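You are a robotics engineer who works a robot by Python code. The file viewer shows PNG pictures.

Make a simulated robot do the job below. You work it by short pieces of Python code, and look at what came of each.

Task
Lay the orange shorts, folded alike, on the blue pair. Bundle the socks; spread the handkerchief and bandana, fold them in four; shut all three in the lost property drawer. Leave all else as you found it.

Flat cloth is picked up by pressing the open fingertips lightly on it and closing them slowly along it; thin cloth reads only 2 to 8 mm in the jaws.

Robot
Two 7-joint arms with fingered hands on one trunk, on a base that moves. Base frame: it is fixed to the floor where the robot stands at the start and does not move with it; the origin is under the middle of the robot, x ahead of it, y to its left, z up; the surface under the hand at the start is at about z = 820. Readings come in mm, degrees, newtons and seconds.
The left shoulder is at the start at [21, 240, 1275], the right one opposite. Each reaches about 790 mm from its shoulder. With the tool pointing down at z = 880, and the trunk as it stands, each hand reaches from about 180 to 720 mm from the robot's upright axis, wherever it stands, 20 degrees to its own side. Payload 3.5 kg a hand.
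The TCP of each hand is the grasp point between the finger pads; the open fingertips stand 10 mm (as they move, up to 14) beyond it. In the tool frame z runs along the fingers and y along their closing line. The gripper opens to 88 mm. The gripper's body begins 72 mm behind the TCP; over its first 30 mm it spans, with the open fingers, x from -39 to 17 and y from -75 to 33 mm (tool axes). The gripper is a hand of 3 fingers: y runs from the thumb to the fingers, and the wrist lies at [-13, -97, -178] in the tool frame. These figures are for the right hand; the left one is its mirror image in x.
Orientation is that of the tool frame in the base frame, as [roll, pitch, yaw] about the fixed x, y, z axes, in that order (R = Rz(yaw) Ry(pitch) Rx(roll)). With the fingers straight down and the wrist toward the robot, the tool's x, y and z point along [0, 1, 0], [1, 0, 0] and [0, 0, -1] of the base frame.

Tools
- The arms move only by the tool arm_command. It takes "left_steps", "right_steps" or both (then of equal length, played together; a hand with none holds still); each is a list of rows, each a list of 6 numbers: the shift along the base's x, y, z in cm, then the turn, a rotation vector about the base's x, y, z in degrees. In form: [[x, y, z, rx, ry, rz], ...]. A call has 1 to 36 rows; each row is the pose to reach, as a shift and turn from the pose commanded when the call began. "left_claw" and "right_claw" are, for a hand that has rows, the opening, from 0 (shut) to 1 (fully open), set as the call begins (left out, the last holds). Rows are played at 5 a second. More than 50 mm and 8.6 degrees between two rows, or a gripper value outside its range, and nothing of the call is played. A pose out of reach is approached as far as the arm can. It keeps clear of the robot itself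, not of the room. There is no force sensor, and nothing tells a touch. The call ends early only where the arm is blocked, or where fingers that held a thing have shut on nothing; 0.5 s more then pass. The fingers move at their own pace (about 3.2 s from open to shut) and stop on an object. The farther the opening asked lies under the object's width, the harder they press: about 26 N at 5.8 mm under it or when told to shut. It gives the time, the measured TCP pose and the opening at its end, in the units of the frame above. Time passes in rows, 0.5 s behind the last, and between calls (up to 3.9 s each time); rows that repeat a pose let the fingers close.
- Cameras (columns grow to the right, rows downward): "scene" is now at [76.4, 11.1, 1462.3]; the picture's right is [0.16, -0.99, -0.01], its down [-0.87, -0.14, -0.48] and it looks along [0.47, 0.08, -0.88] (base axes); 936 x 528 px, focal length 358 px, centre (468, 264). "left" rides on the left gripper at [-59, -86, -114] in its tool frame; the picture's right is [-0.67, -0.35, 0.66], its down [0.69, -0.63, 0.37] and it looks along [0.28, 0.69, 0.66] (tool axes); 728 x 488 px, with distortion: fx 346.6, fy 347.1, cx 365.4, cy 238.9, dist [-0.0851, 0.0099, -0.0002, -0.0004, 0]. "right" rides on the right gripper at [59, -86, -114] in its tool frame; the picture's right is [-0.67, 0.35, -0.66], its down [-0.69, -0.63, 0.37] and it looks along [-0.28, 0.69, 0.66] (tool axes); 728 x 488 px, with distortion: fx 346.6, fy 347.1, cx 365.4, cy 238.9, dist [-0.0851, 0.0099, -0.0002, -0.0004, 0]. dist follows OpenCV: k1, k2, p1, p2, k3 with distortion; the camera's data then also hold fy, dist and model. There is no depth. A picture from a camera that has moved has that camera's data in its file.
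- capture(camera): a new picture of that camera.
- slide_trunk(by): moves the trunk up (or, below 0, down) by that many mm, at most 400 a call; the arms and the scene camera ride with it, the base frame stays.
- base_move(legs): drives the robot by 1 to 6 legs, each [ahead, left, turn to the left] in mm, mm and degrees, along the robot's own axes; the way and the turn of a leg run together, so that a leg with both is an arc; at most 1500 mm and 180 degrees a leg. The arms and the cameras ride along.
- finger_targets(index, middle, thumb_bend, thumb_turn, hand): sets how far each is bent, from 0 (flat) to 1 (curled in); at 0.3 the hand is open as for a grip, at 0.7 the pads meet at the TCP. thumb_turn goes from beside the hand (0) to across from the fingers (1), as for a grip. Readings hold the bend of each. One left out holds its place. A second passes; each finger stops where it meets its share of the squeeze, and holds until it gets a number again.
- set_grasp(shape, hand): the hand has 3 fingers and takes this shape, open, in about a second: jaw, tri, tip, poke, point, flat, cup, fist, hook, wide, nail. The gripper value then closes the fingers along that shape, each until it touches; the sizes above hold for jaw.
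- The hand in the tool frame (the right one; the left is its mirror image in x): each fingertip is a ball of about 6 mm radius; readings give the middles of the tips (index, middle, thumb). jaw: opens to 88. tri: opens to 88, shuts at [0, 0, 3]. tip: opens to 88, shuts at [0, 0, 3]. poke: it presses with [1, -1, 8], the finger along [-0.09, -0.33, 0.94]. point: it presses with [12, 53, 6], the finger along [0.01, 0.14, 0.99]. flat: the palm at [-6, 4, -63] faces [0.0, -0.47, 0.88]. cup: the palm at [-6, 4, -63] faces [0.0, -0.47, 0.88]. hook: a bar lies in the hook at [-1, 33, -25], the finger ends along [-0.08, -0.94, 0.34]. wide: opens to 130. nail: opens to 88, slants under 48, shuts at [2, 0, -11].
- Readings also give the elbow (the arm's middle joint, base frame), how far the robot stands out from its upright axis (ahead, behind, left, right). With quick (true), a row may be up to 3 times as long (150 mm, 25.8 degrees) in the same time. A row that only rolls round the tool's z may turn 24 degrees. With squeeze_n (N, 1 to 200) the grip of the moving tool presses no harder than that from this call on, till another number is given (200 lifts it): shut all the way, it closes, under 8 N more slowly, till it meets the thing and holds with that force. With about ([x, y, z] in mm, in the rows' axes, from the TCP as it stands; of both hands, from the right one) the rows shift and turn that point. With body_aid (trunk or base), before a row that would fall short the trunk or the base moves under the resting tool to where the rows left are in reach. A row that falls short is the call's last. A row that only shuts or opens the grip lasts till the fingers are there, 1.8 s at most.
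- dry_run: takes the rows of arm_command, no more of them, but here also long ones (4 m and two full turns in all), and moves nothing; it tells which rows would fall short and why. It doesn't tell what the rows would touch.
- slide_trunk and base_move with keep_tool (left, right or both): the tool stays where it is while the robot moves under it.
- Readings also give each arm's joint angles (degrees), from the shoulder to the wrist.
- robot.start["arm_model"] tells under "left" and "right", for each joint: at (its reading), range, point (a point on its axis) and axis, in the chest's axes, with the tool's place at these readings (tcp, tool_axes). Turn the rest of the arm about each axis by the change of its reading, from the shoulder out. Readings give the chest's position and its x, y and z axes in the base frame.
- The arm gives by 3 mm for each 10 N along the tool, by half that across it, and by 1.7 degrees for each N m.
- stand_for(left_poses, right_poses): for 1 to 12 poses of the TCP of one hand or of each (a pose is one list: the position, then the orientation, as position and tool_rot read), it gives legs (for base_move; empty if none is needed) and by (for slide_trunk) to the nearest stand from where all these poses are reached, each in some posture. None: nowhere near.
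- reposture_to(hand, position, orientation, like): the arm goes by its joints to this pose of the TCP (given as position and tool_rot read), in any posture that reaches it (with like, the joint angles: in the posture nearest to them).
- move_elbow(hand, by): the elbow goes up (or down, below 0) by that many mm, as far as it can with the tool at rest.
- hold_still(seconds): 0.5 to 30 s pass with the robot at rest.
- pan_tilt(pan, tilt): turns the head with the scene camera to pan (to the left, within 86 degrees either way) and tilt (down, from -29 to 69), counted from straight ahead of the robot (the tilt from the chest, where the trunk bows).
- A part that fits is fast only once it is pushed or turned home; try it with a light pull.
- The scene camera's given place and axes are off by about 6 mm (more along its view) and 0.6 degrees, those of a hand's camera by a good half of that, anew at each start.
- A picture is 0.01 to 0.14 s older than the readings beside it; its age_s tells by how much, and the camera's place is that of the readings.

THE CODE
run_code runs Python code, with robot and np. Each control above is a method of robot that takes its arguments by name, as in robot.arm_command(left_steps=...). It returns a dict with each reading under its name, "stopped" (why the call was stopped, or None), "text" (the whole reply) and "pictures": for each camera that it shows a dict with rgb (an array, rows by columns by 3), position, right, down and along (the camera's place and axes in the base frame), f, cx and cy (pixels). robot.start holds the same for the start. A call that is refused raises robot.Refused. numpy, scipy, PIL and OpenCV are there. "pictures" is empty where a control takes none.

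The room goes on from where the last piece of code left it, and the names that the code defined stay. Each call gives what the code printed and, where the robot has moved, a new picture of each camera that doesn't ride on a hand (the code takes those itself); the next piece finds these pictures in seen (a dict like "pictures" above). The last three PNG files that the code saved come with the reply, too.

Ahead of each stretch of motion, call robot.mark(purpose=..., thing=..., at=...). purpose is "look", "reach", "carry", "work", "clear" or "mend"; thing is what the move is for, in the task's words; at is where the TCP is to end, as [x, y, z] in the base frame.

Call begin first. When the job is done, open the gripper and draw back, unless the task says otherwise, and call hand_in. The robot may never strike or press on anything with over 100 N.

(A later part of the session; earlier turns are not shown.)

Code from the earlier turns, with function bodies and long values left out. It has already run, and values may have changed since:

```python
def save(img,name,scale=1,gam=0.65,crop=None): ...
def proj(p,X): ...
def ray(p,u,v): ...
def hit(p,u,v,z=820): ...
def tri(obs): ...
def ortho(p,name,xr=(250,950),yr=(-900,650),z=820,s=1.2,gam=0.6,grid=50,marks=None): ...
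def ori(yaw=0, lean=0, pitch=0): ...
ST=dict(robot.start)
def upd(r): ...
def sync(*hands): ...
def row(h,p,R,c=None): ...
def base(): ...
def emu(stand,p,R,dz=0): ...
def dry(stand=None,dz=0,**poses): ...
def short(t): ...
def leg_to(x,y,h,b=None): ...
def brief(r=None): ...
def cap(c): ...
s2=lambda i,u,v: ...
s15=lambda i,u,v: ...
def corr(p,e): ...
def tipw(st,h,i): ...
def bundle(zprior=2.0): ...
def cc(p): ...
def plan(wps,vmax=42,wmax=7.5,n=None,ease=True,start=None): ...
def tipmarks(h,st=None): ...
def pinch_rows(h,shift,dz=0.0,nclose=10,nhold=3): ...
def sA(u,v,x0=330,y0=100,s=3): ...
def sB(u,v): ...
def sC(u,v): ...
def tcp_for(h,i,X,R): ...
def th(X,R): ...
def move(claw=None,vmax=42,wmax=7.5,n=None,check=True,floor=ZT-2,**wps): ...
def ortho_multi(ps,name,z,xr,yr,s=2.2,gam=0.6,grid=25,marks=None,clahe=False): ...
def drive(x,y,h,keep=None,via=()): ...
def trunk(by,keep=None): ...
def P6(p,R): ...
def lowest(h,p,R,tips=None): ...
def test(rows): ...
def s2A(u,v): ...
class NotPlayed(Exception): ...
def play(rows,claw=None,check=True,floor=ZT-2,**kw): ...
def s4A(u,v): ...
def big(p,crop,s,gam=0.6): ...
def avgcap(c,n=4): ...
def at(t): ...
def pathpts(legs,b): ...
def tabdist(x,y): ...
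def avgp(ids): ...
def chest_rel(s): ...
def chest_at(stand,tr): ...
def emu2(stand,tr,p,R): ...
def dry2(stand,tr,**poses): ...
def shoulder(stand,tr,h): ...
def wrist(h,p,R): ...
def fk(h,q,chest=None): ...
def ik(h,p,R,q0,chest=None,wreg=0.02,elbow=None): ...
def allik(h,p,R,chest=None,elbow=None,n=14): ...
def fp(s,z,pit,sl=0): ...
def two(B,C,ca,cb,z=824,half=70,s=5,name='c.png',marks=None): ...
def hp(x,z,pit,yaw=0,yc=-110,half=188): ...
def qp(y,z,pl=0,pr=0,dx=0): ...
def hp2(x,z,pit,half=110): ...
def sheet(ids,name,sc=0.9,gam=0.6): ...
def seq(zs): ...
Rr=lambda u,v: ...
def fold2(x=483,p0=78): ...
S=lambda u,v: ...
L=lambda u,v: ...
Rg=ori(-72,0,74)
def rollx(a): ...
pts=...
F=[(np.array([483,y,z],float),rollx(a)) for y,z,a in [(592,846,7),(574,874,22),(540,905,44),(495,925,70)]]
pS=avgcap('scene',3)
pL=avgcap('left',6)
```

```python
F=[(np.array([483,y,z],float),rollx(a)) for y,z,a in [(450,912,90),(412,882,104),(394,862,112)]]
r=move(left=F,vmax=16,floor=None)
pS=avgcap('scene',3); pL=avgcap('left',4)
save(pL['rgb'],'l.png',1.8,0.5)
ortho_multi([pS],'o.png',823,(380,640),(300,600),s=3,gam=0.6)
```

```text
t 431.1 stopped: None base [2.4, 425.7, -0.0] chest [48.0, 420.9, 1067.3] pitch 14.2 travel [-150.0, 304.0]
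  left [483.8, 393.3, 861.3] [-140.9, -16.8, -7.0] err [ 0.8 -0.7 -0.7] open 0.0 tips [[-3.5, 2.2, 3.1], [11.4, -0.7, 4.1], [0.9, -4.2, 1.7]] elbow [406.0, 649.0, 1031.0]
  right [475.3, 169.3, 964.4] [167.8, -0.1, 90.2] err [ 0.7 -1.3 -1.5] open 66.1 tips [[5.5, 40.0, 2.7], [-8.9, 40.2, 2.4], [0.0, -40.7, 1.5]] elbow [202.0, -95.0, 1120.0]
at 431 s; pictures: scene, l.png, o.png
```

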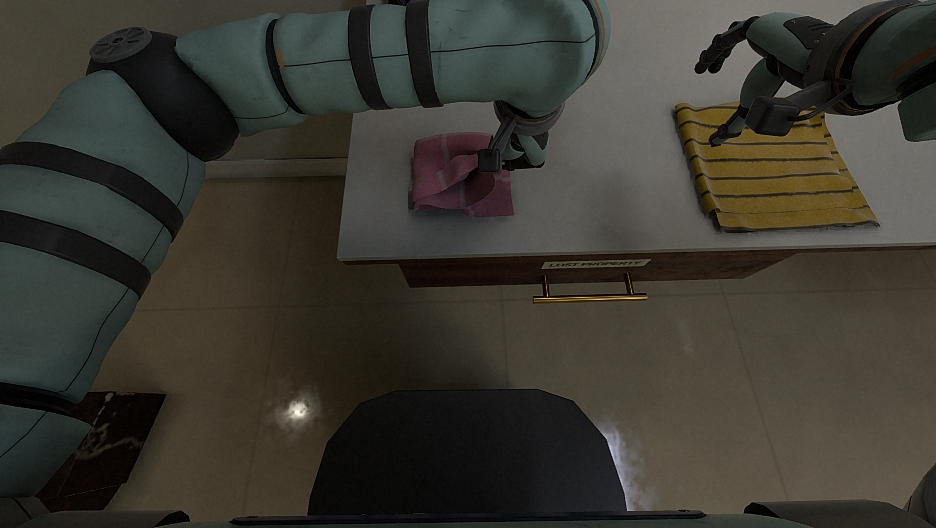

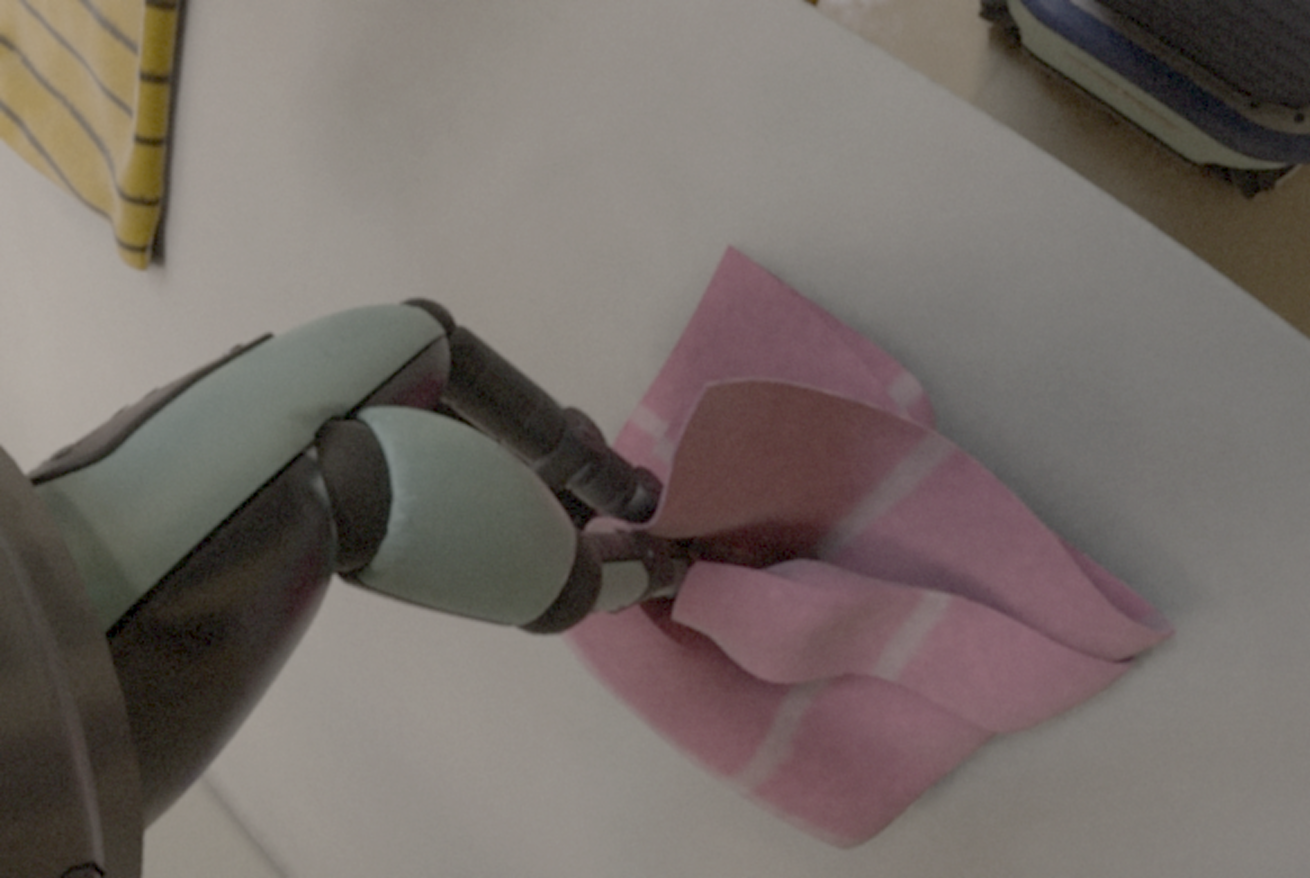

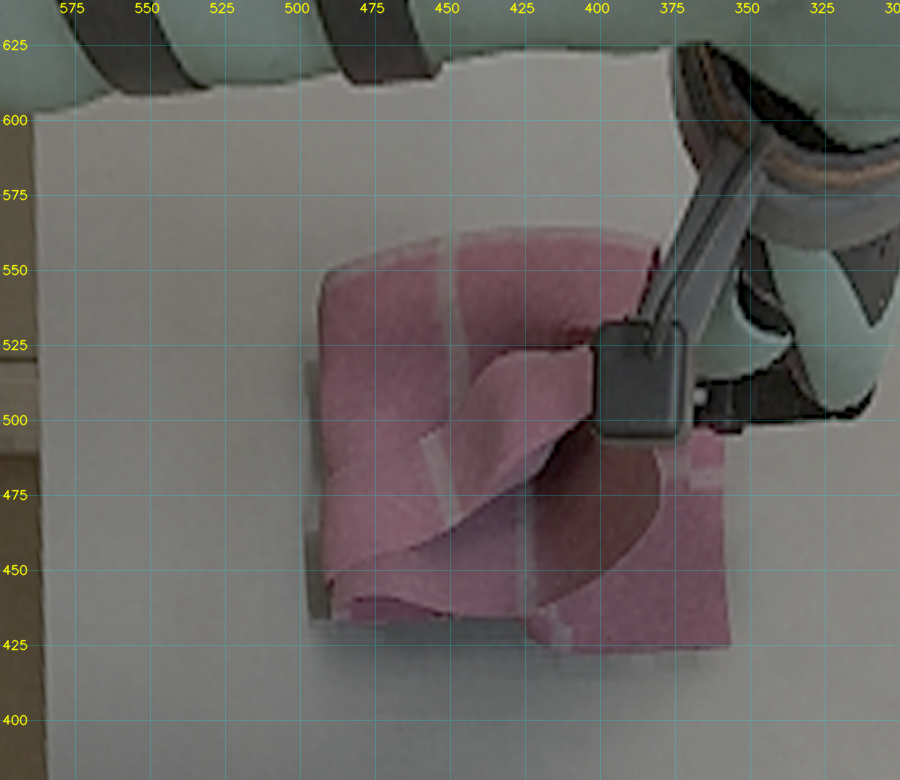

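```python
Rf=rollx(114); pf=np.array([483,381,849.])
a=plan(dict(left=[(pf,Rf)]),vmax=8)
r=play(a,floor=None)
robot.mark(purpose='clear',thing='handkerchief',at=[470,320,915])
zt=Rf.apply([0,0,1]); yt=Rf.apply([0,1,0])
rows=[(pf,Rf),(pf+[0,-1,0.5],Rf),(pf+[0,-2,1],Rf),(pf+[0,-4,1.5],Rf),(pf+[0,-9,3]-zt*3,Rf),(pf+[0,-16,5]-zt*9,rollx(113)),(pf+[0,-22,8]-zt*22,rollx(110)),(pf+[0,-22,14]-zt*40,rollx(104)),(pf+[0,-18,22]-zt*55,rollx(98)),(pf+[0,-15,26]-zt*60,rollx(95))]
r=play(dict(left=rows),claw=dict(left=0.27),floor=None)
pS=avgcap('scene',3); pL=avgcap('left',4)
save(pL['rgb'],'l.png',1.8,0.5)
ortho_multi([pS,pL],'o.png',826,(390,590),(330,530),s=3.6,gam=0.6)
```

```text
t 433.0 stopped: None base [2.4, 425.7, -0.0] chest [48.1, 420.8, 1067.3] pitch 14.2 travel [-150.0, 304.0]
  left [483.0, 381.0, 848.0] [-138.9, -16.1, -7.4] err [ 0.  0. -1.] open 0.0 tips [[-5.5, 1.6, 2.8], [11.4, -0.7, 4.1], [0.9, -4.2, 1.7]] elbow [405.0, 630.0, 1027.0]
  right [475.3, 169.1, 964.2] [167.8, -0.1, 90.2] err [ 0.7 -1.5 -1.7] open 66.1 tips [[5.5, 40.0, 2.7], [-8.9, 40.2, 2.4], [0.0, -40.7, 1.5]] elbow [202.0, -95.0, 1120.0]
t 436.1 stopped: None base [2.4, 425.7, -0.0] chest [47.9, 420.9, 1067.7] pitch 14.2 travel [-150.0, 304.0]
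  left [465.9, 328.7, 917.8] [-158.7, -17.8, -1.5] err [ 0.7  0.1 -0.6] open 24.6 tips [[-4.4, 18.1, 4.1], [8.2, 16.2, 3.2], [0.5, -18.4, 2.2]] elbow [406.0, 633.0, 1037.0]
  right [475.4, 169.1, 964.2] [167.8, -0.1, 90.2] err [ 0.8 -1.5 -1.7] open 66.1 tips [[5.5, 40.0, 2.7], [-8.9, 40.2, 2.4], [0.0, -40.7, 1.5]] elbow [202.0, -95.0, 1121.0]
at 436 s; pictures: scene, l.png, o.png
```

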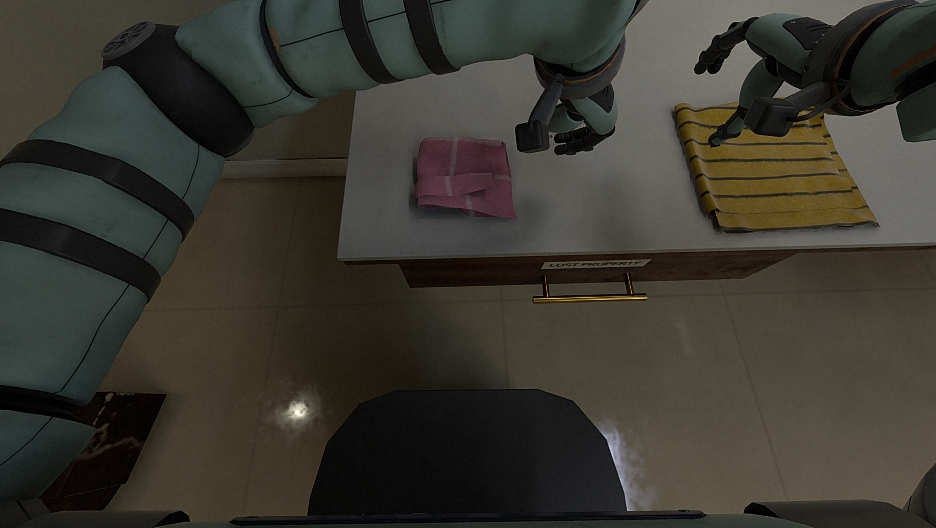

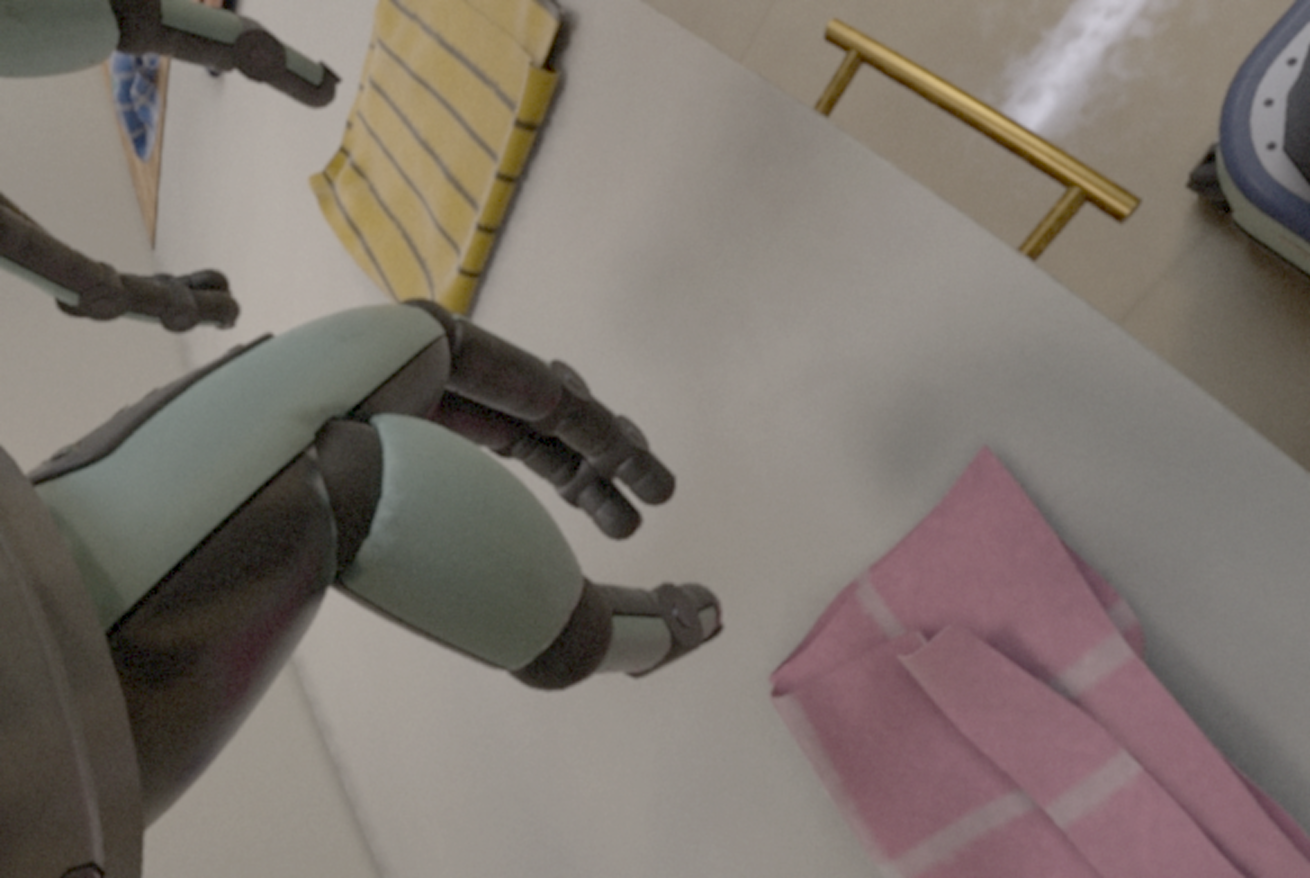

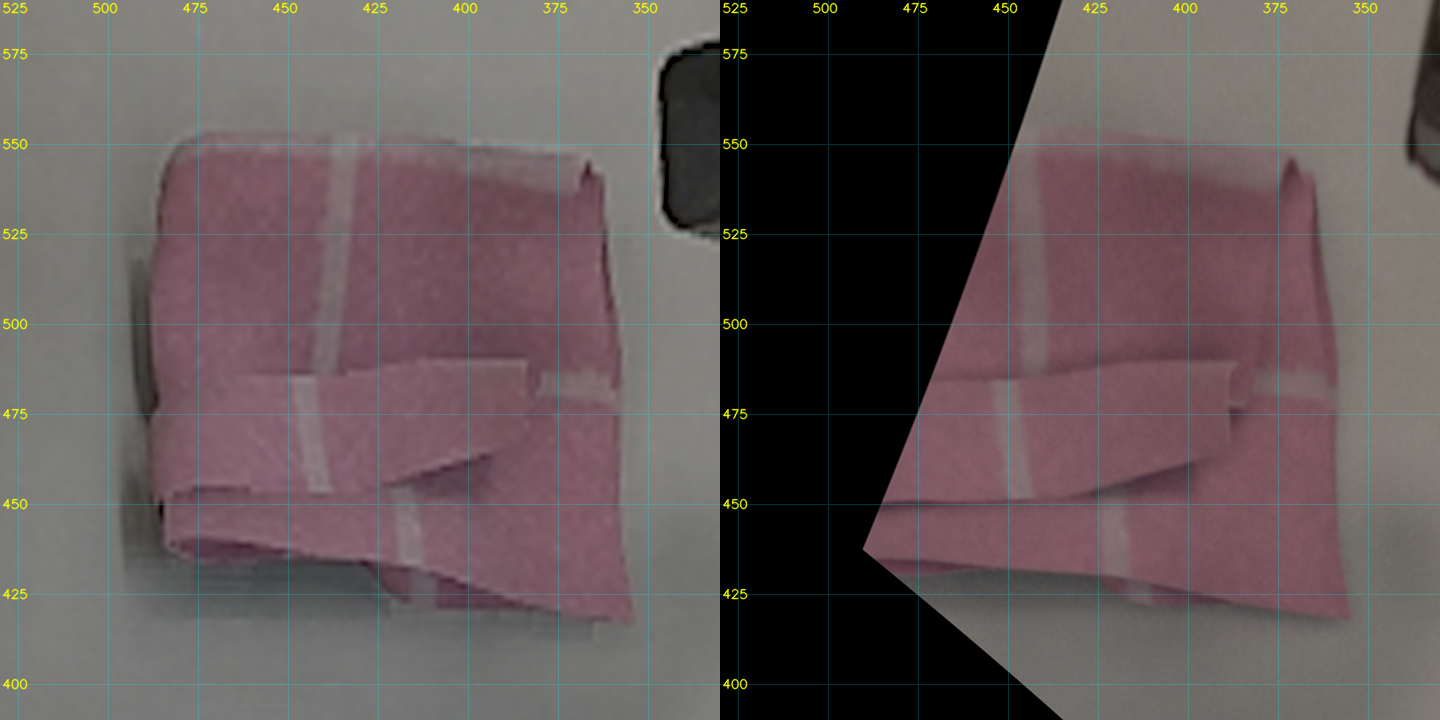

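```python
save(pS['rgb'],'s.png',10,0.6,crop=(405,125,525,230))
save(pL['rgb'],'l.png',4,0.5,crop=(410,235,728,488))
HANDLE_D=pL; HANDLE_E=pS
```

```text
at 436 s; pictures: s.png, l.png
```

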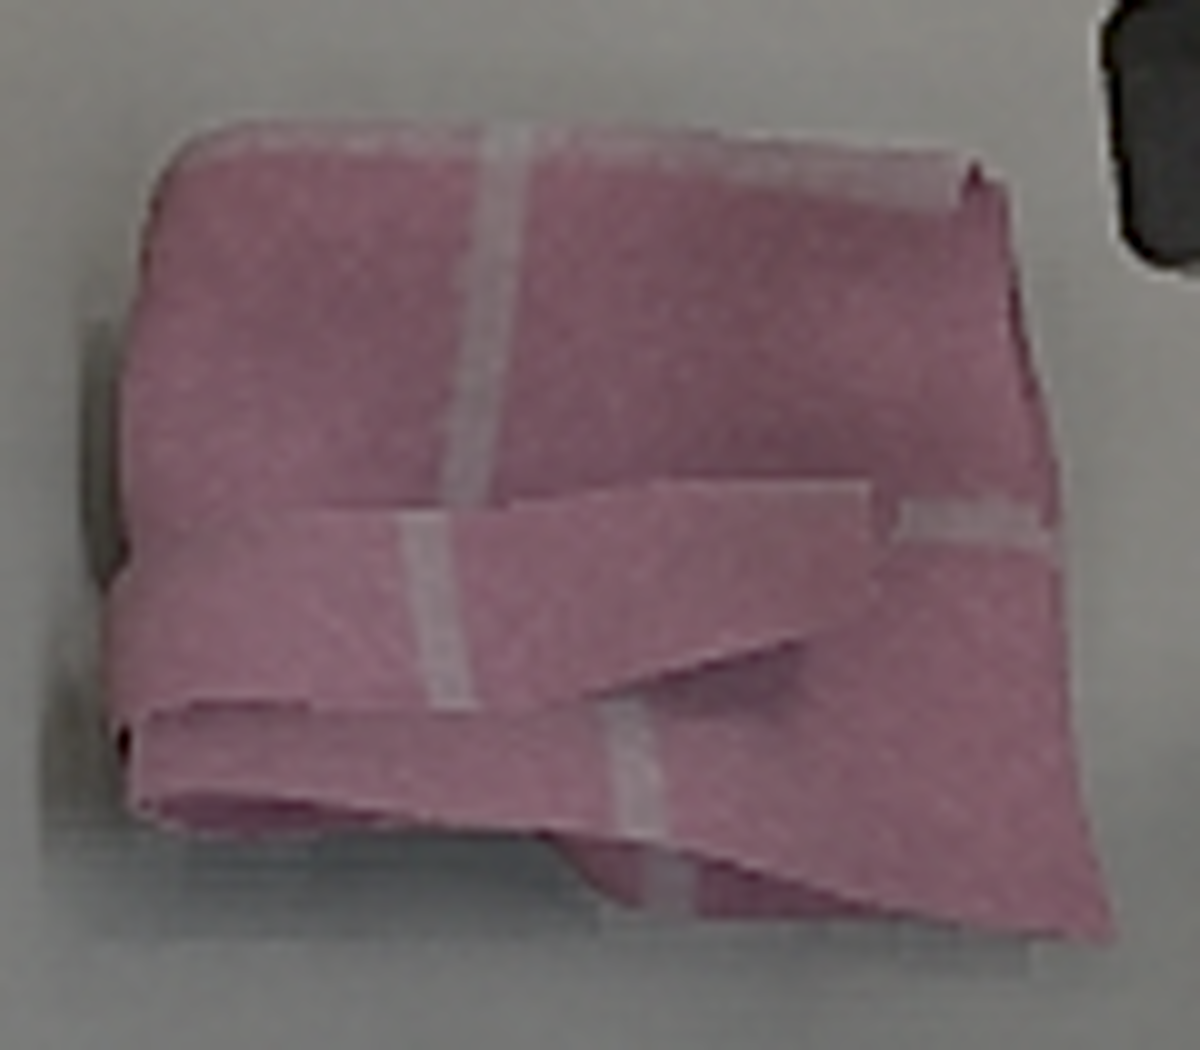

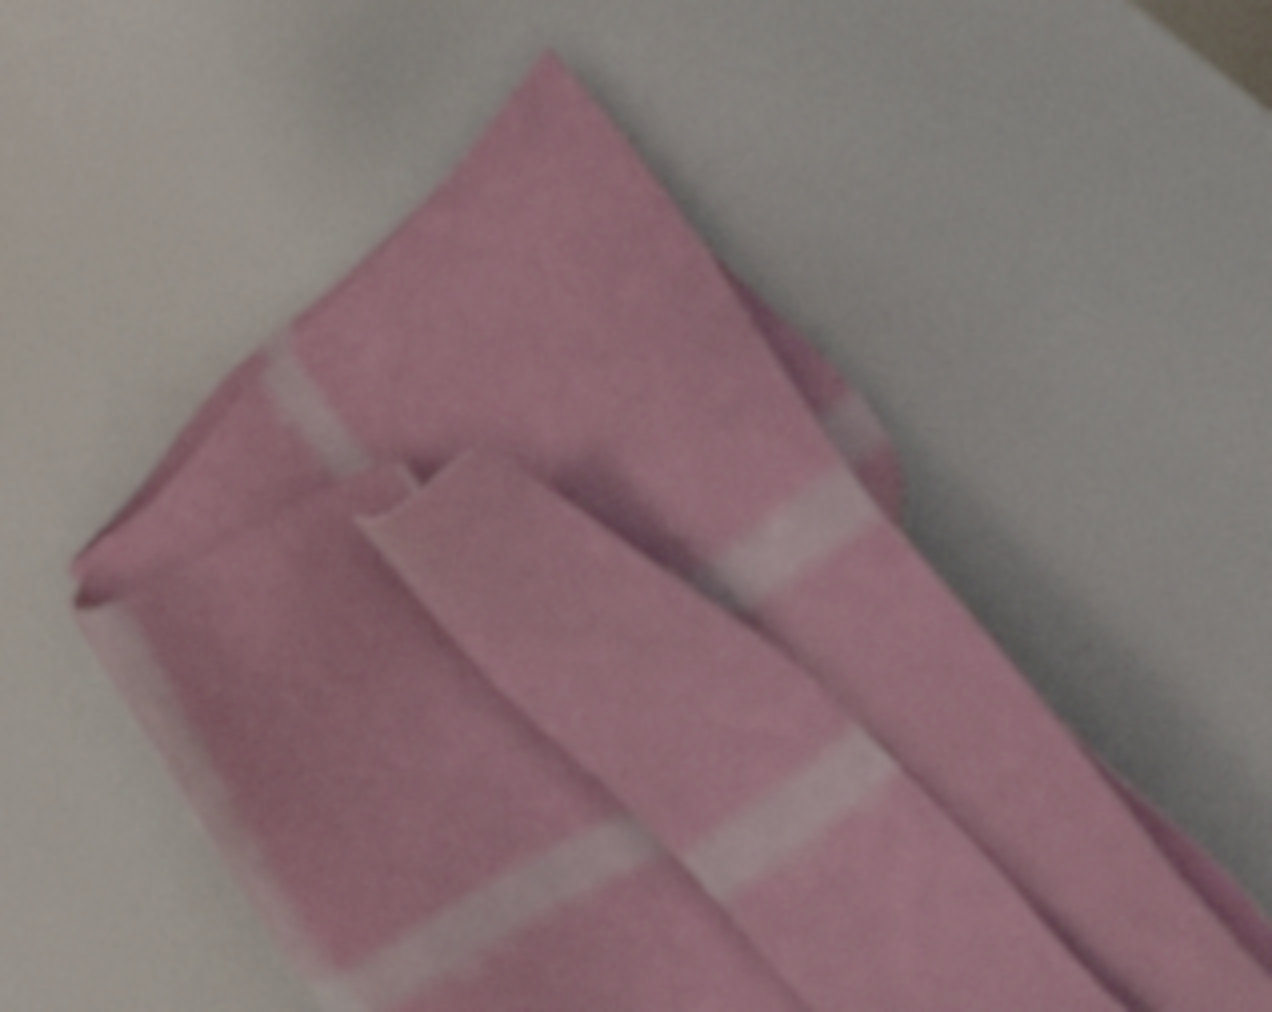

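```python
S=lambda u,v:(cc(pS),405+u/10-0.45,125+v/10-0.45)
L=lambda u,v:(cc(pL),410+u/4-0.38,235+v/4-0.38)
for nm,o in dict(corner=[L(550,50),S(1112,942)],mtnEnd=[L(358,515),S(868,483)],mtnStripe=[L(705,880),S(425,513)],hemStripe=[L(875,750),S(455,708)],innerStripe=[L(865,492),S(642,833)],cr=[L(340,1000),S(505,140)],crEnd=[L(120,600),S(958,205)],iq=[L(275,350),S(1048,528)]).items():
    X,res=tri(o); print(nm,np.round(X),np.round(np.abs(res).max(),1))
save(pS['rgb'],'s.png',8,0.6,crop=(515,245,665,315))
save(pL['rgb'],'l.png',5,0.6,crop=(440,0,650,155))
```

```text
corner [419. 355. 823.] 0.9
mtnEnd [480. 385. 840.] 0.7
mtnStripe [473. 444. 843.] 0.7
hemStripe [446. 441. 840.] 1.8
innerStripe [425. 416. 841.] 0.7
cr [521. 433. 859.] 0.0
crEnd [503. 374. 866.] 0.4
iq [475. 361. 835.] 0.3
at 436 s; pictures: s.png, l.png
```

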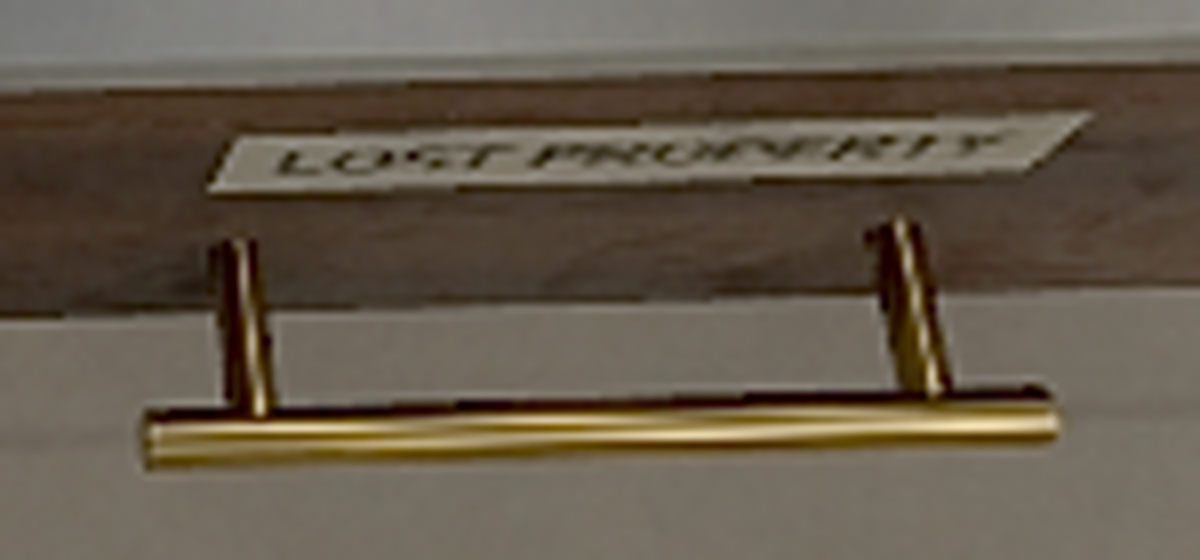

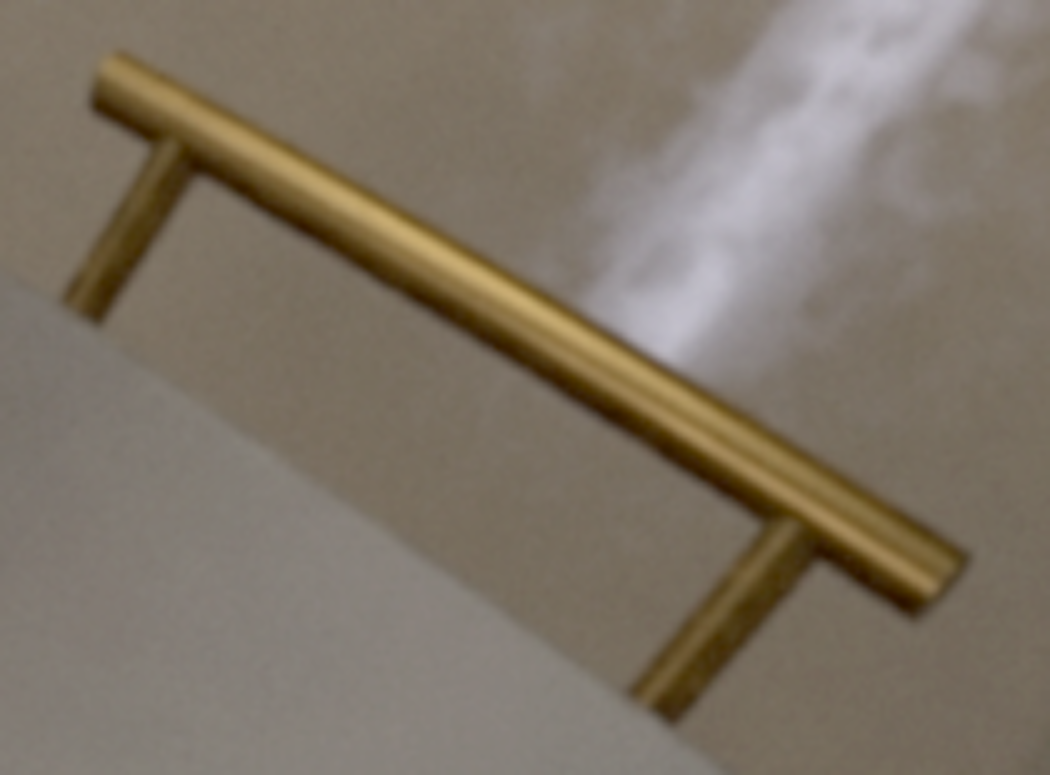

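```python
S=lambda u,v:(cc(pS),515+u/8-0.44,245+v/8-0.44)
L=lambda u,v:(cc(pL),440+u/5-0.4,v/5-0.4)
for nm,o in dict(hl=[L(942,585),S(150,440)],hr=[L(105,78),S(1052,415)],pl=[L(815,508),S(255,438)],pr=[L(190,128),S(935,420)]).items():
    X,res=tri(o); print(nm,np.round(X,1),np.round(np.abs(res).max(),1))
Ry=lambda p:ori(5,0,p)
W=[(np.array([470,370,912.]),ori(-48,-8,-8)),(np.array([476,405,885.]),ori(-10,0,3)),(np.array([481,412,868.]),Ry(6))]
a=plan(dict(left=W),vmax=20,wmax=7.8)
b=[(np.array(p,float),Ry(8)) for p in [(487,412,860),(492,412,853),(495,412,845),(496,412,838),(496,412,833),(496,412,830.3)]]
q=np.array(ST['left_joint angles'])
for p,R in a['left'][::4]+b[-1:]:
    q,e,el=ik('left',p,R,q); print(np.round(p),np.round(q),round(e,1),np.round(el))
robot.mark(purpose='work',thing='handkerchief, smooth it flat',at=[496,412,831])
r=play(dict(left=a['left']+b),claw=dict(left=0.14),floor=814)
pS=avgcap('scene',3); pL=avgcap('left',4)
save(pL['rgb'],'l.png',1.8,0.5)
```

```text
hl [337.3 320.7 722.3] 0.9
hr [341.6 148.4 718.2] 0.5
pl [338.3 299.8 719.8] 0.2
pr [341.2 170.1 717.7] 0.1
[465. 331. 918.] [  94.   20.  -57.   98.  101. -111.   35.] 0.0 [ 408.  635. 1035.]
[469. 361. 914.] [  91.   28.  -56.  106.   96. -109.   64.] 0.0 [ 407.  679. 1028.]
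[473. 392. 900.] [  86.   34.  -59.  117.   86. -113.  102.] 0.0 [ 399.  716. 1013.]
[480. 411. 871.] [  90.   32.  -71.  118.   87. -130.  147.] 0.0 [ 404.  703. 1025.]
[496. 412. 830.] [  86.   30.  -75.  114.   76. -126.  145.] 0.0 [399. 700. 999.]
t 440.6 stopped: None base [2.4, 425.7, -0.0] chest [46.2, 421.1, 1068.3] pitch 14.0 travel [-150.0, 304.0]
  left [495.6, 411.5, 833.3] [172.2, 0.1, 95.2] err [-0.4 -0.5  3. ] open 12.6 tips [[-5.5, 12.1, 2.8], [9.3, 12.1, 3.0], [0.1, -13.3, 2.7]] elbow [397.0, 701.0, 1004.0]
  right [474.7, 169.1, 964.3] [167.8, -0.1, 90.2] err [ 0.1 -1.5 -1.6] open 66.1 tips [[5.5, 40.0, 2.7], [-8.9, 40.2, 2.4], [0.0, -40.7, 1.5]] elbow [202.0, -95.0, 1120.0]
at 441 s; pictures: scene, l.png
```

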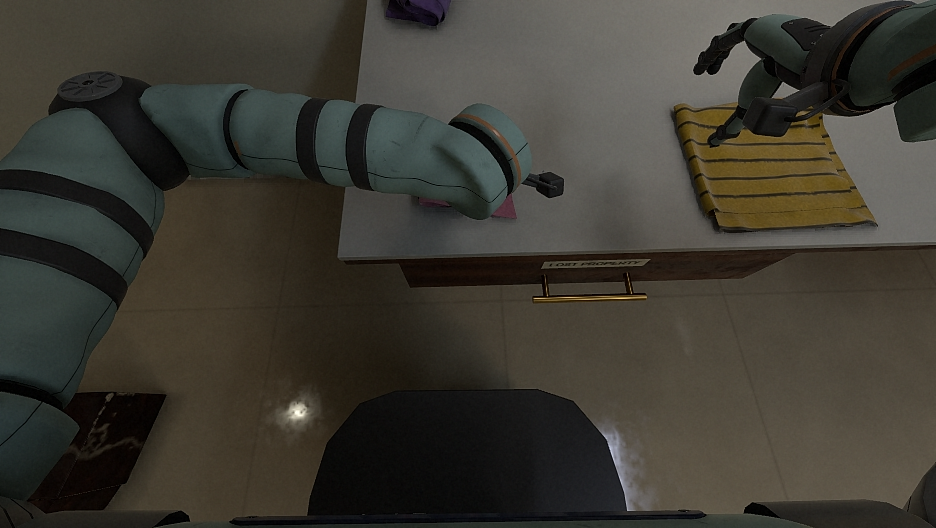

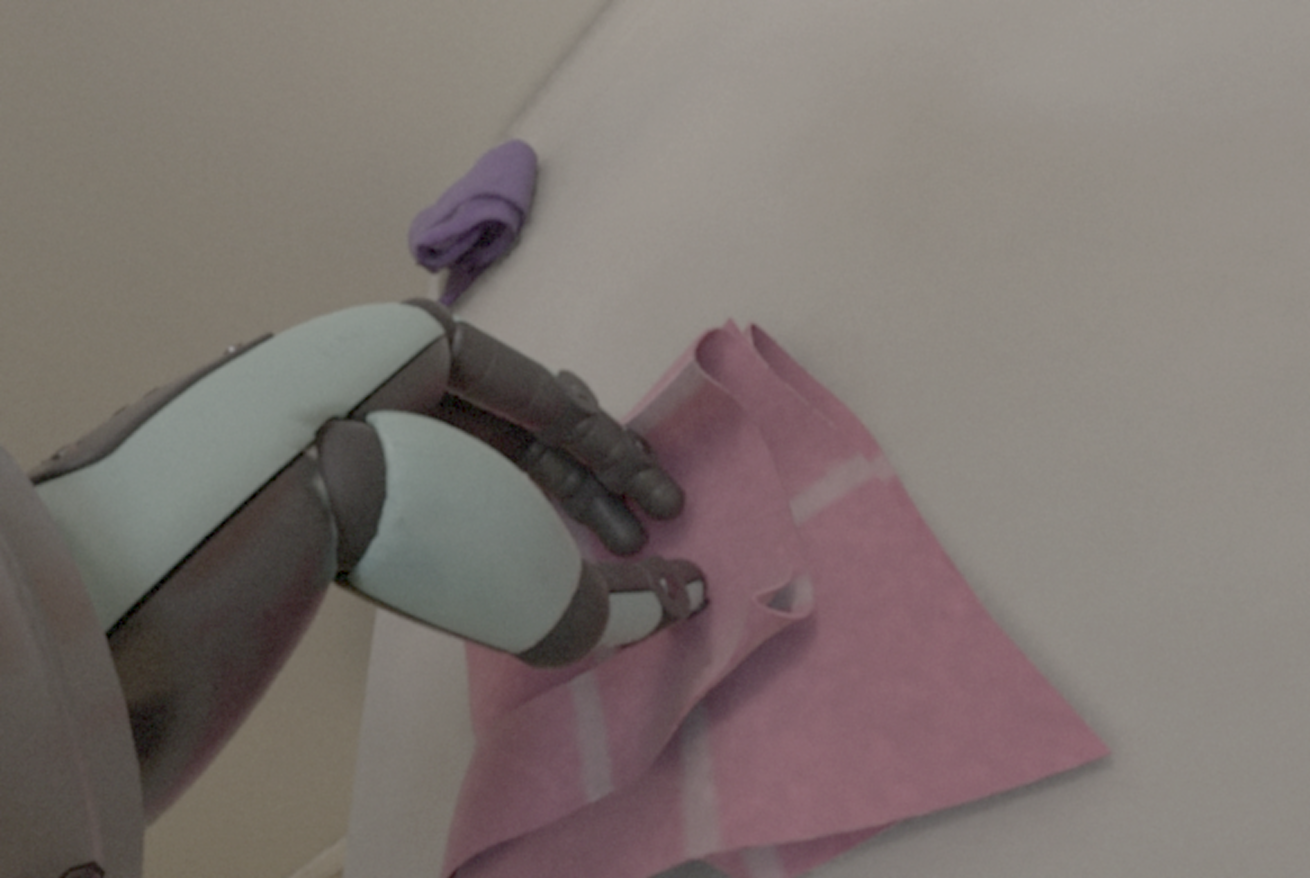

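```python
u5=np.array([np.cos(np.radians(5)),np.sin(np.radians(5)),0]); T0=np.array([496,412,0.])-12.5*u5
def two_tips(t,f,zt,zf,yaw=5):
    d=np.hypot(np.linalg.norm(f-t),zf-zt); pit=np.degrees(np.arcsin((zf-zt+0.3)/d)); R=ori(yaw,0,pit)
    m=(t+f)/2; m=np.array([m[0],m[1],(zt+zf)/2]); return m-R.apply([0,0,2.7]),R
rows=[]
for i in range(1,16):
    d=min(99,25+5.1*i)
    if d<=56: t=T0; f=T0+d*u5
    else: f=T0+56*u5; t=f-d*u5
    k=np.clip((d-48)/13,0,1)
    zt=827.5+k*4.3; zf=831.3-k*4.3
    rows.append(two_tips(t,f,zt,zf))
r=play(dict(left=rows),claw=dict(left=1.0),floor=814)
pL=avgcap('left',4)
save(pL['rgb'],'l.png',1.8,0.5)
```

```text
t 443.9 stopped: None base [2.4, 425.7, -0.0] chest [47.6, 421.3, 1068.1] pitch 14.1 travel [-150.0, 304.0]
  left [490.5, 411.3, 832.2] [-177.6, 0.0, 95.1] err [ 0.4 -0.2  0.1] open 88.1 tips [[-4.6, 50.7, 1.7], [9.4, 49.6, 3.7], [-0.8, -50.9, 1.2]] elbow [399.0, 704.0, 1012.0]
  right [475.3, 169.3, 964.3] [167.8, -0.1, 90.2] err [ 0.7 -1.3 -1.6] open 66.1 tips [[5.5, 40.0, 2.7], [-8.9, 40.2, 2.4], [0.0, -40.7, 1.5]] elbow [202.0, -95.0, 1121.0]
at 444 s; pictures: scene, l.png
```

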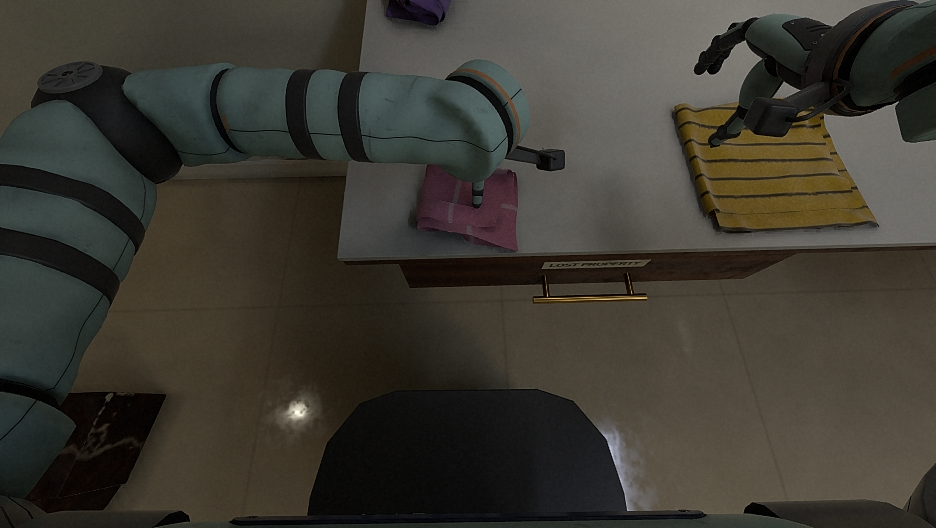

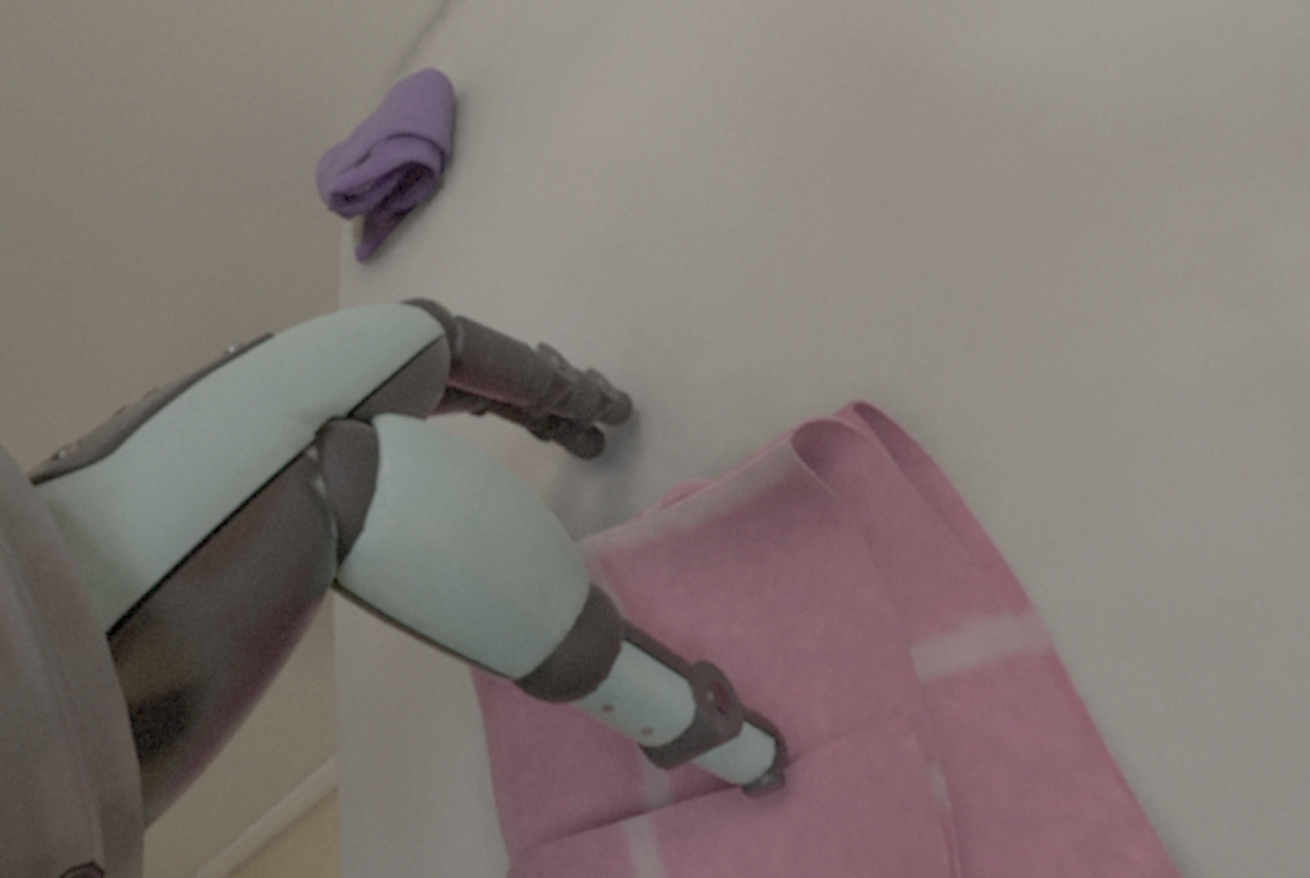

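```python
pS=avgcap('scene',4)
ortho_multi([pS,pL],'o.png',830,(350,560),(320,520),s=3.6,gam=0.55,marks=tipmarks('left'))
save(pS['rgb'],'s.png',10,0.6,crop=(405,155,530,260))
```

```text
at 444 s; pictures: o.png, s.png
```

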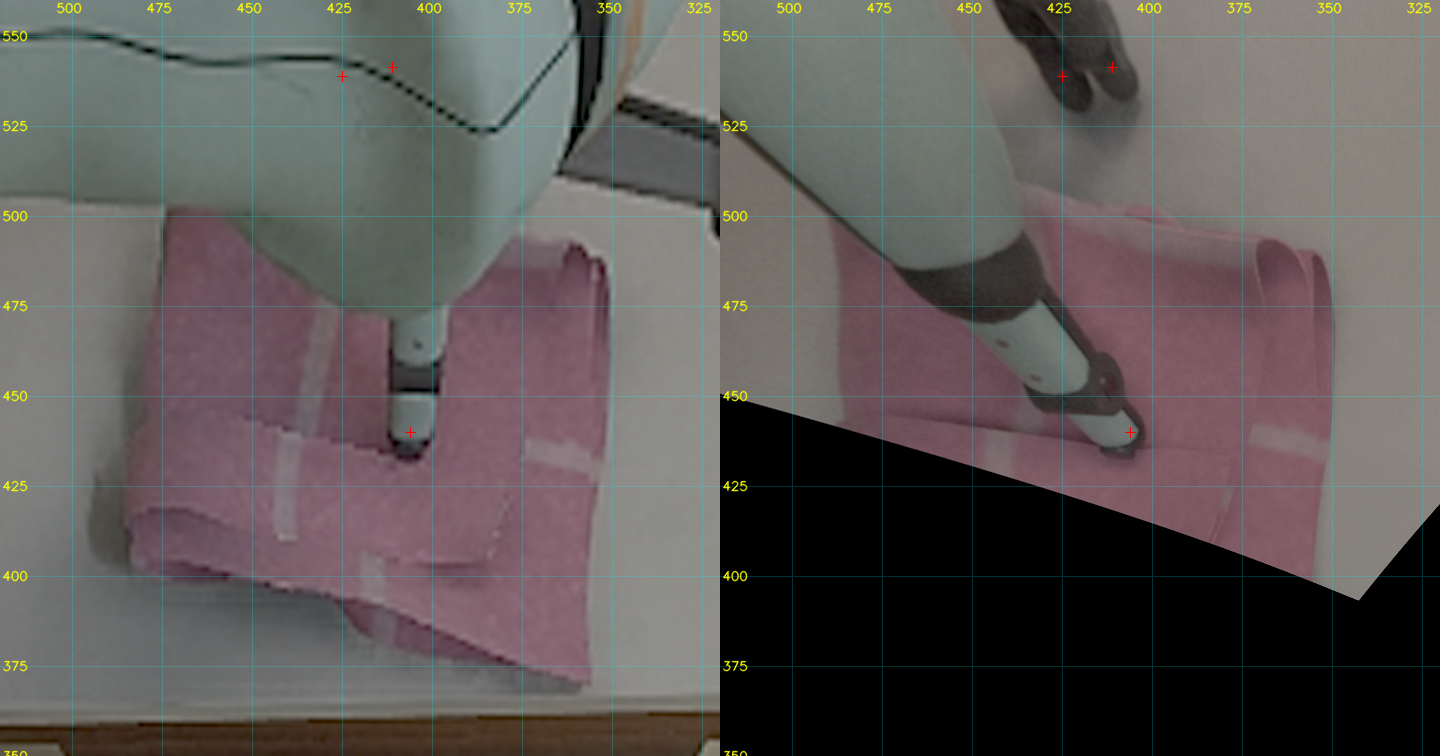

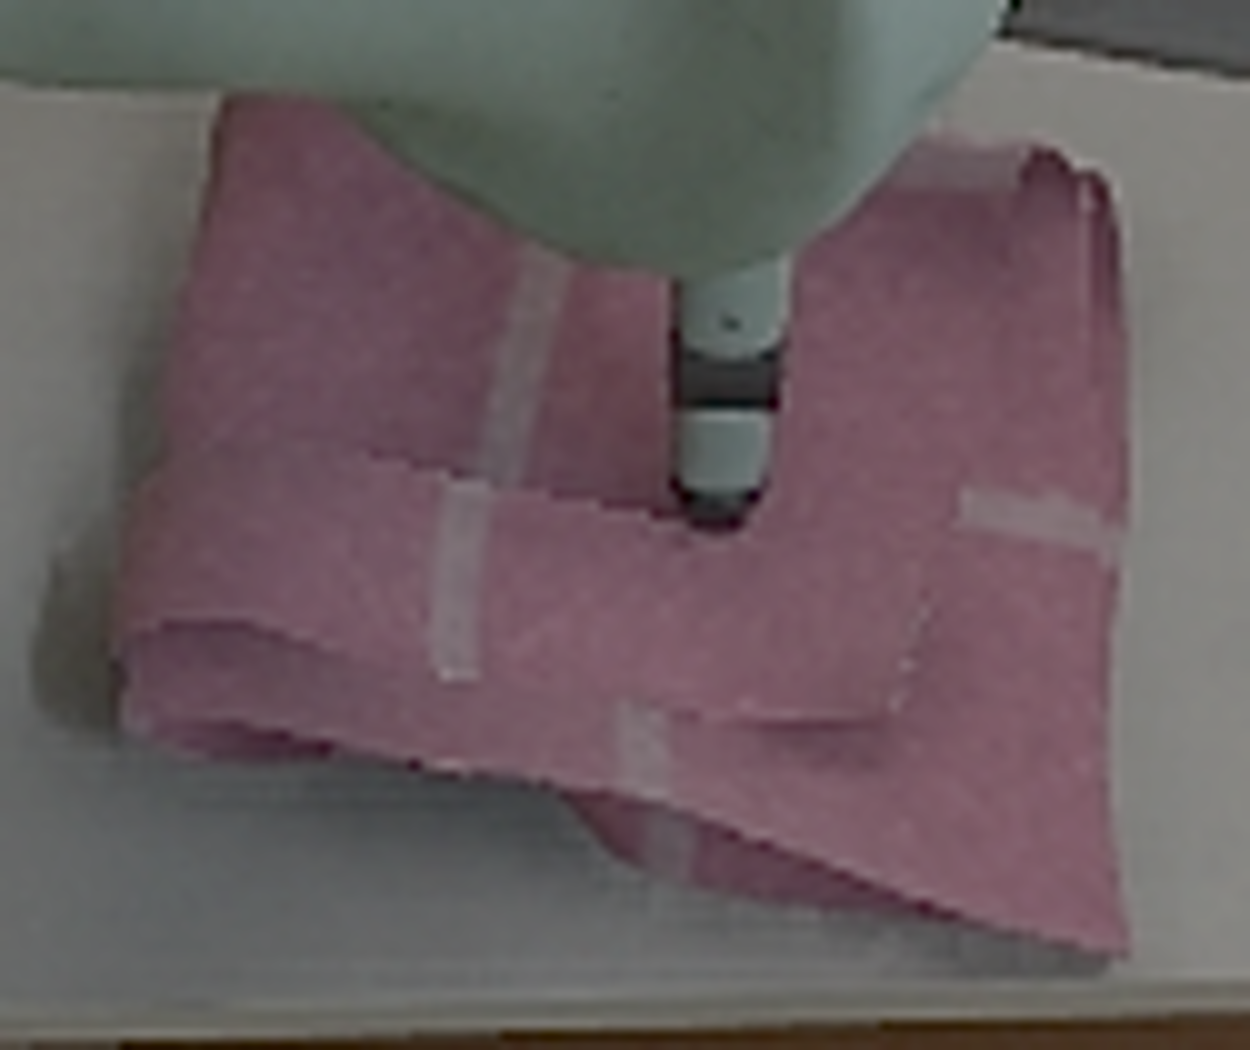

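```python
robot.mark(purpose='mend',thing='handkerchief, turn the top hem out flat',at=[459,398,831])
um=np.array([np.cos(np.radians(-6)),np.sin(np.radians(-6)),0]); F0=np.array([471,397,0.])
def tt(d,zt,zf,F=F0): return two_tips(F-d*um,F,zt,zf,yaw=-6)
pE,RE=tt(24.5,831.0,827.2)
W=[(np.array([488,410,850.]),ori(3,0,-3)),(np.array([474,404,872.]),ori(-2,0,-5)),(pE+[-6,0,38],RE)]
a=plan(dict(left=W),vmax=10,n=9)
b=[(pE+np.array(d,float),RE) for d in [(-6,0,33),(-5,0,27),(-3,0,20),(-1,0,13),(0,0,7),(0,0,3),(0,0,0)]]
r=play(dict(left=a['left']+b),claw=dict(left=0.14),floor=814)
pL=avgcap('left',4)
save(pL['rgb'],'l.png',1.8,0.5)
```

```text
t 447.5 stopped: None base [2.4, 425.7, -0.0] chest [47.3, 421.1, 1067.7] pitch 14.1 travel [-150.0, 304.0]
  left [460.0, 398.5, 833.3] [-172.1, 0.2, 84.2] err [0.8 0.3 1.5] open 11.3 tips [[-4.8, 11.1, 3.5], [9.0, 12.2, 3.2], [-0.4, -12.0, 3.3]] elbow [396.0, 706.0, 1003.0]
  right [475.0, 169.2, 964.3] [167.8, -0.1, 90.2] err [ 0.4 -1.4 -1.6] open 66.1 tips [[5.5, 40.0, 2.7], [-8.9, 40.2, 2.4], [0.0, -40.7, 1.5]] elbow [202.0, -95.0, 1120.0]
at 448 s; pictures: scene, l.png
```

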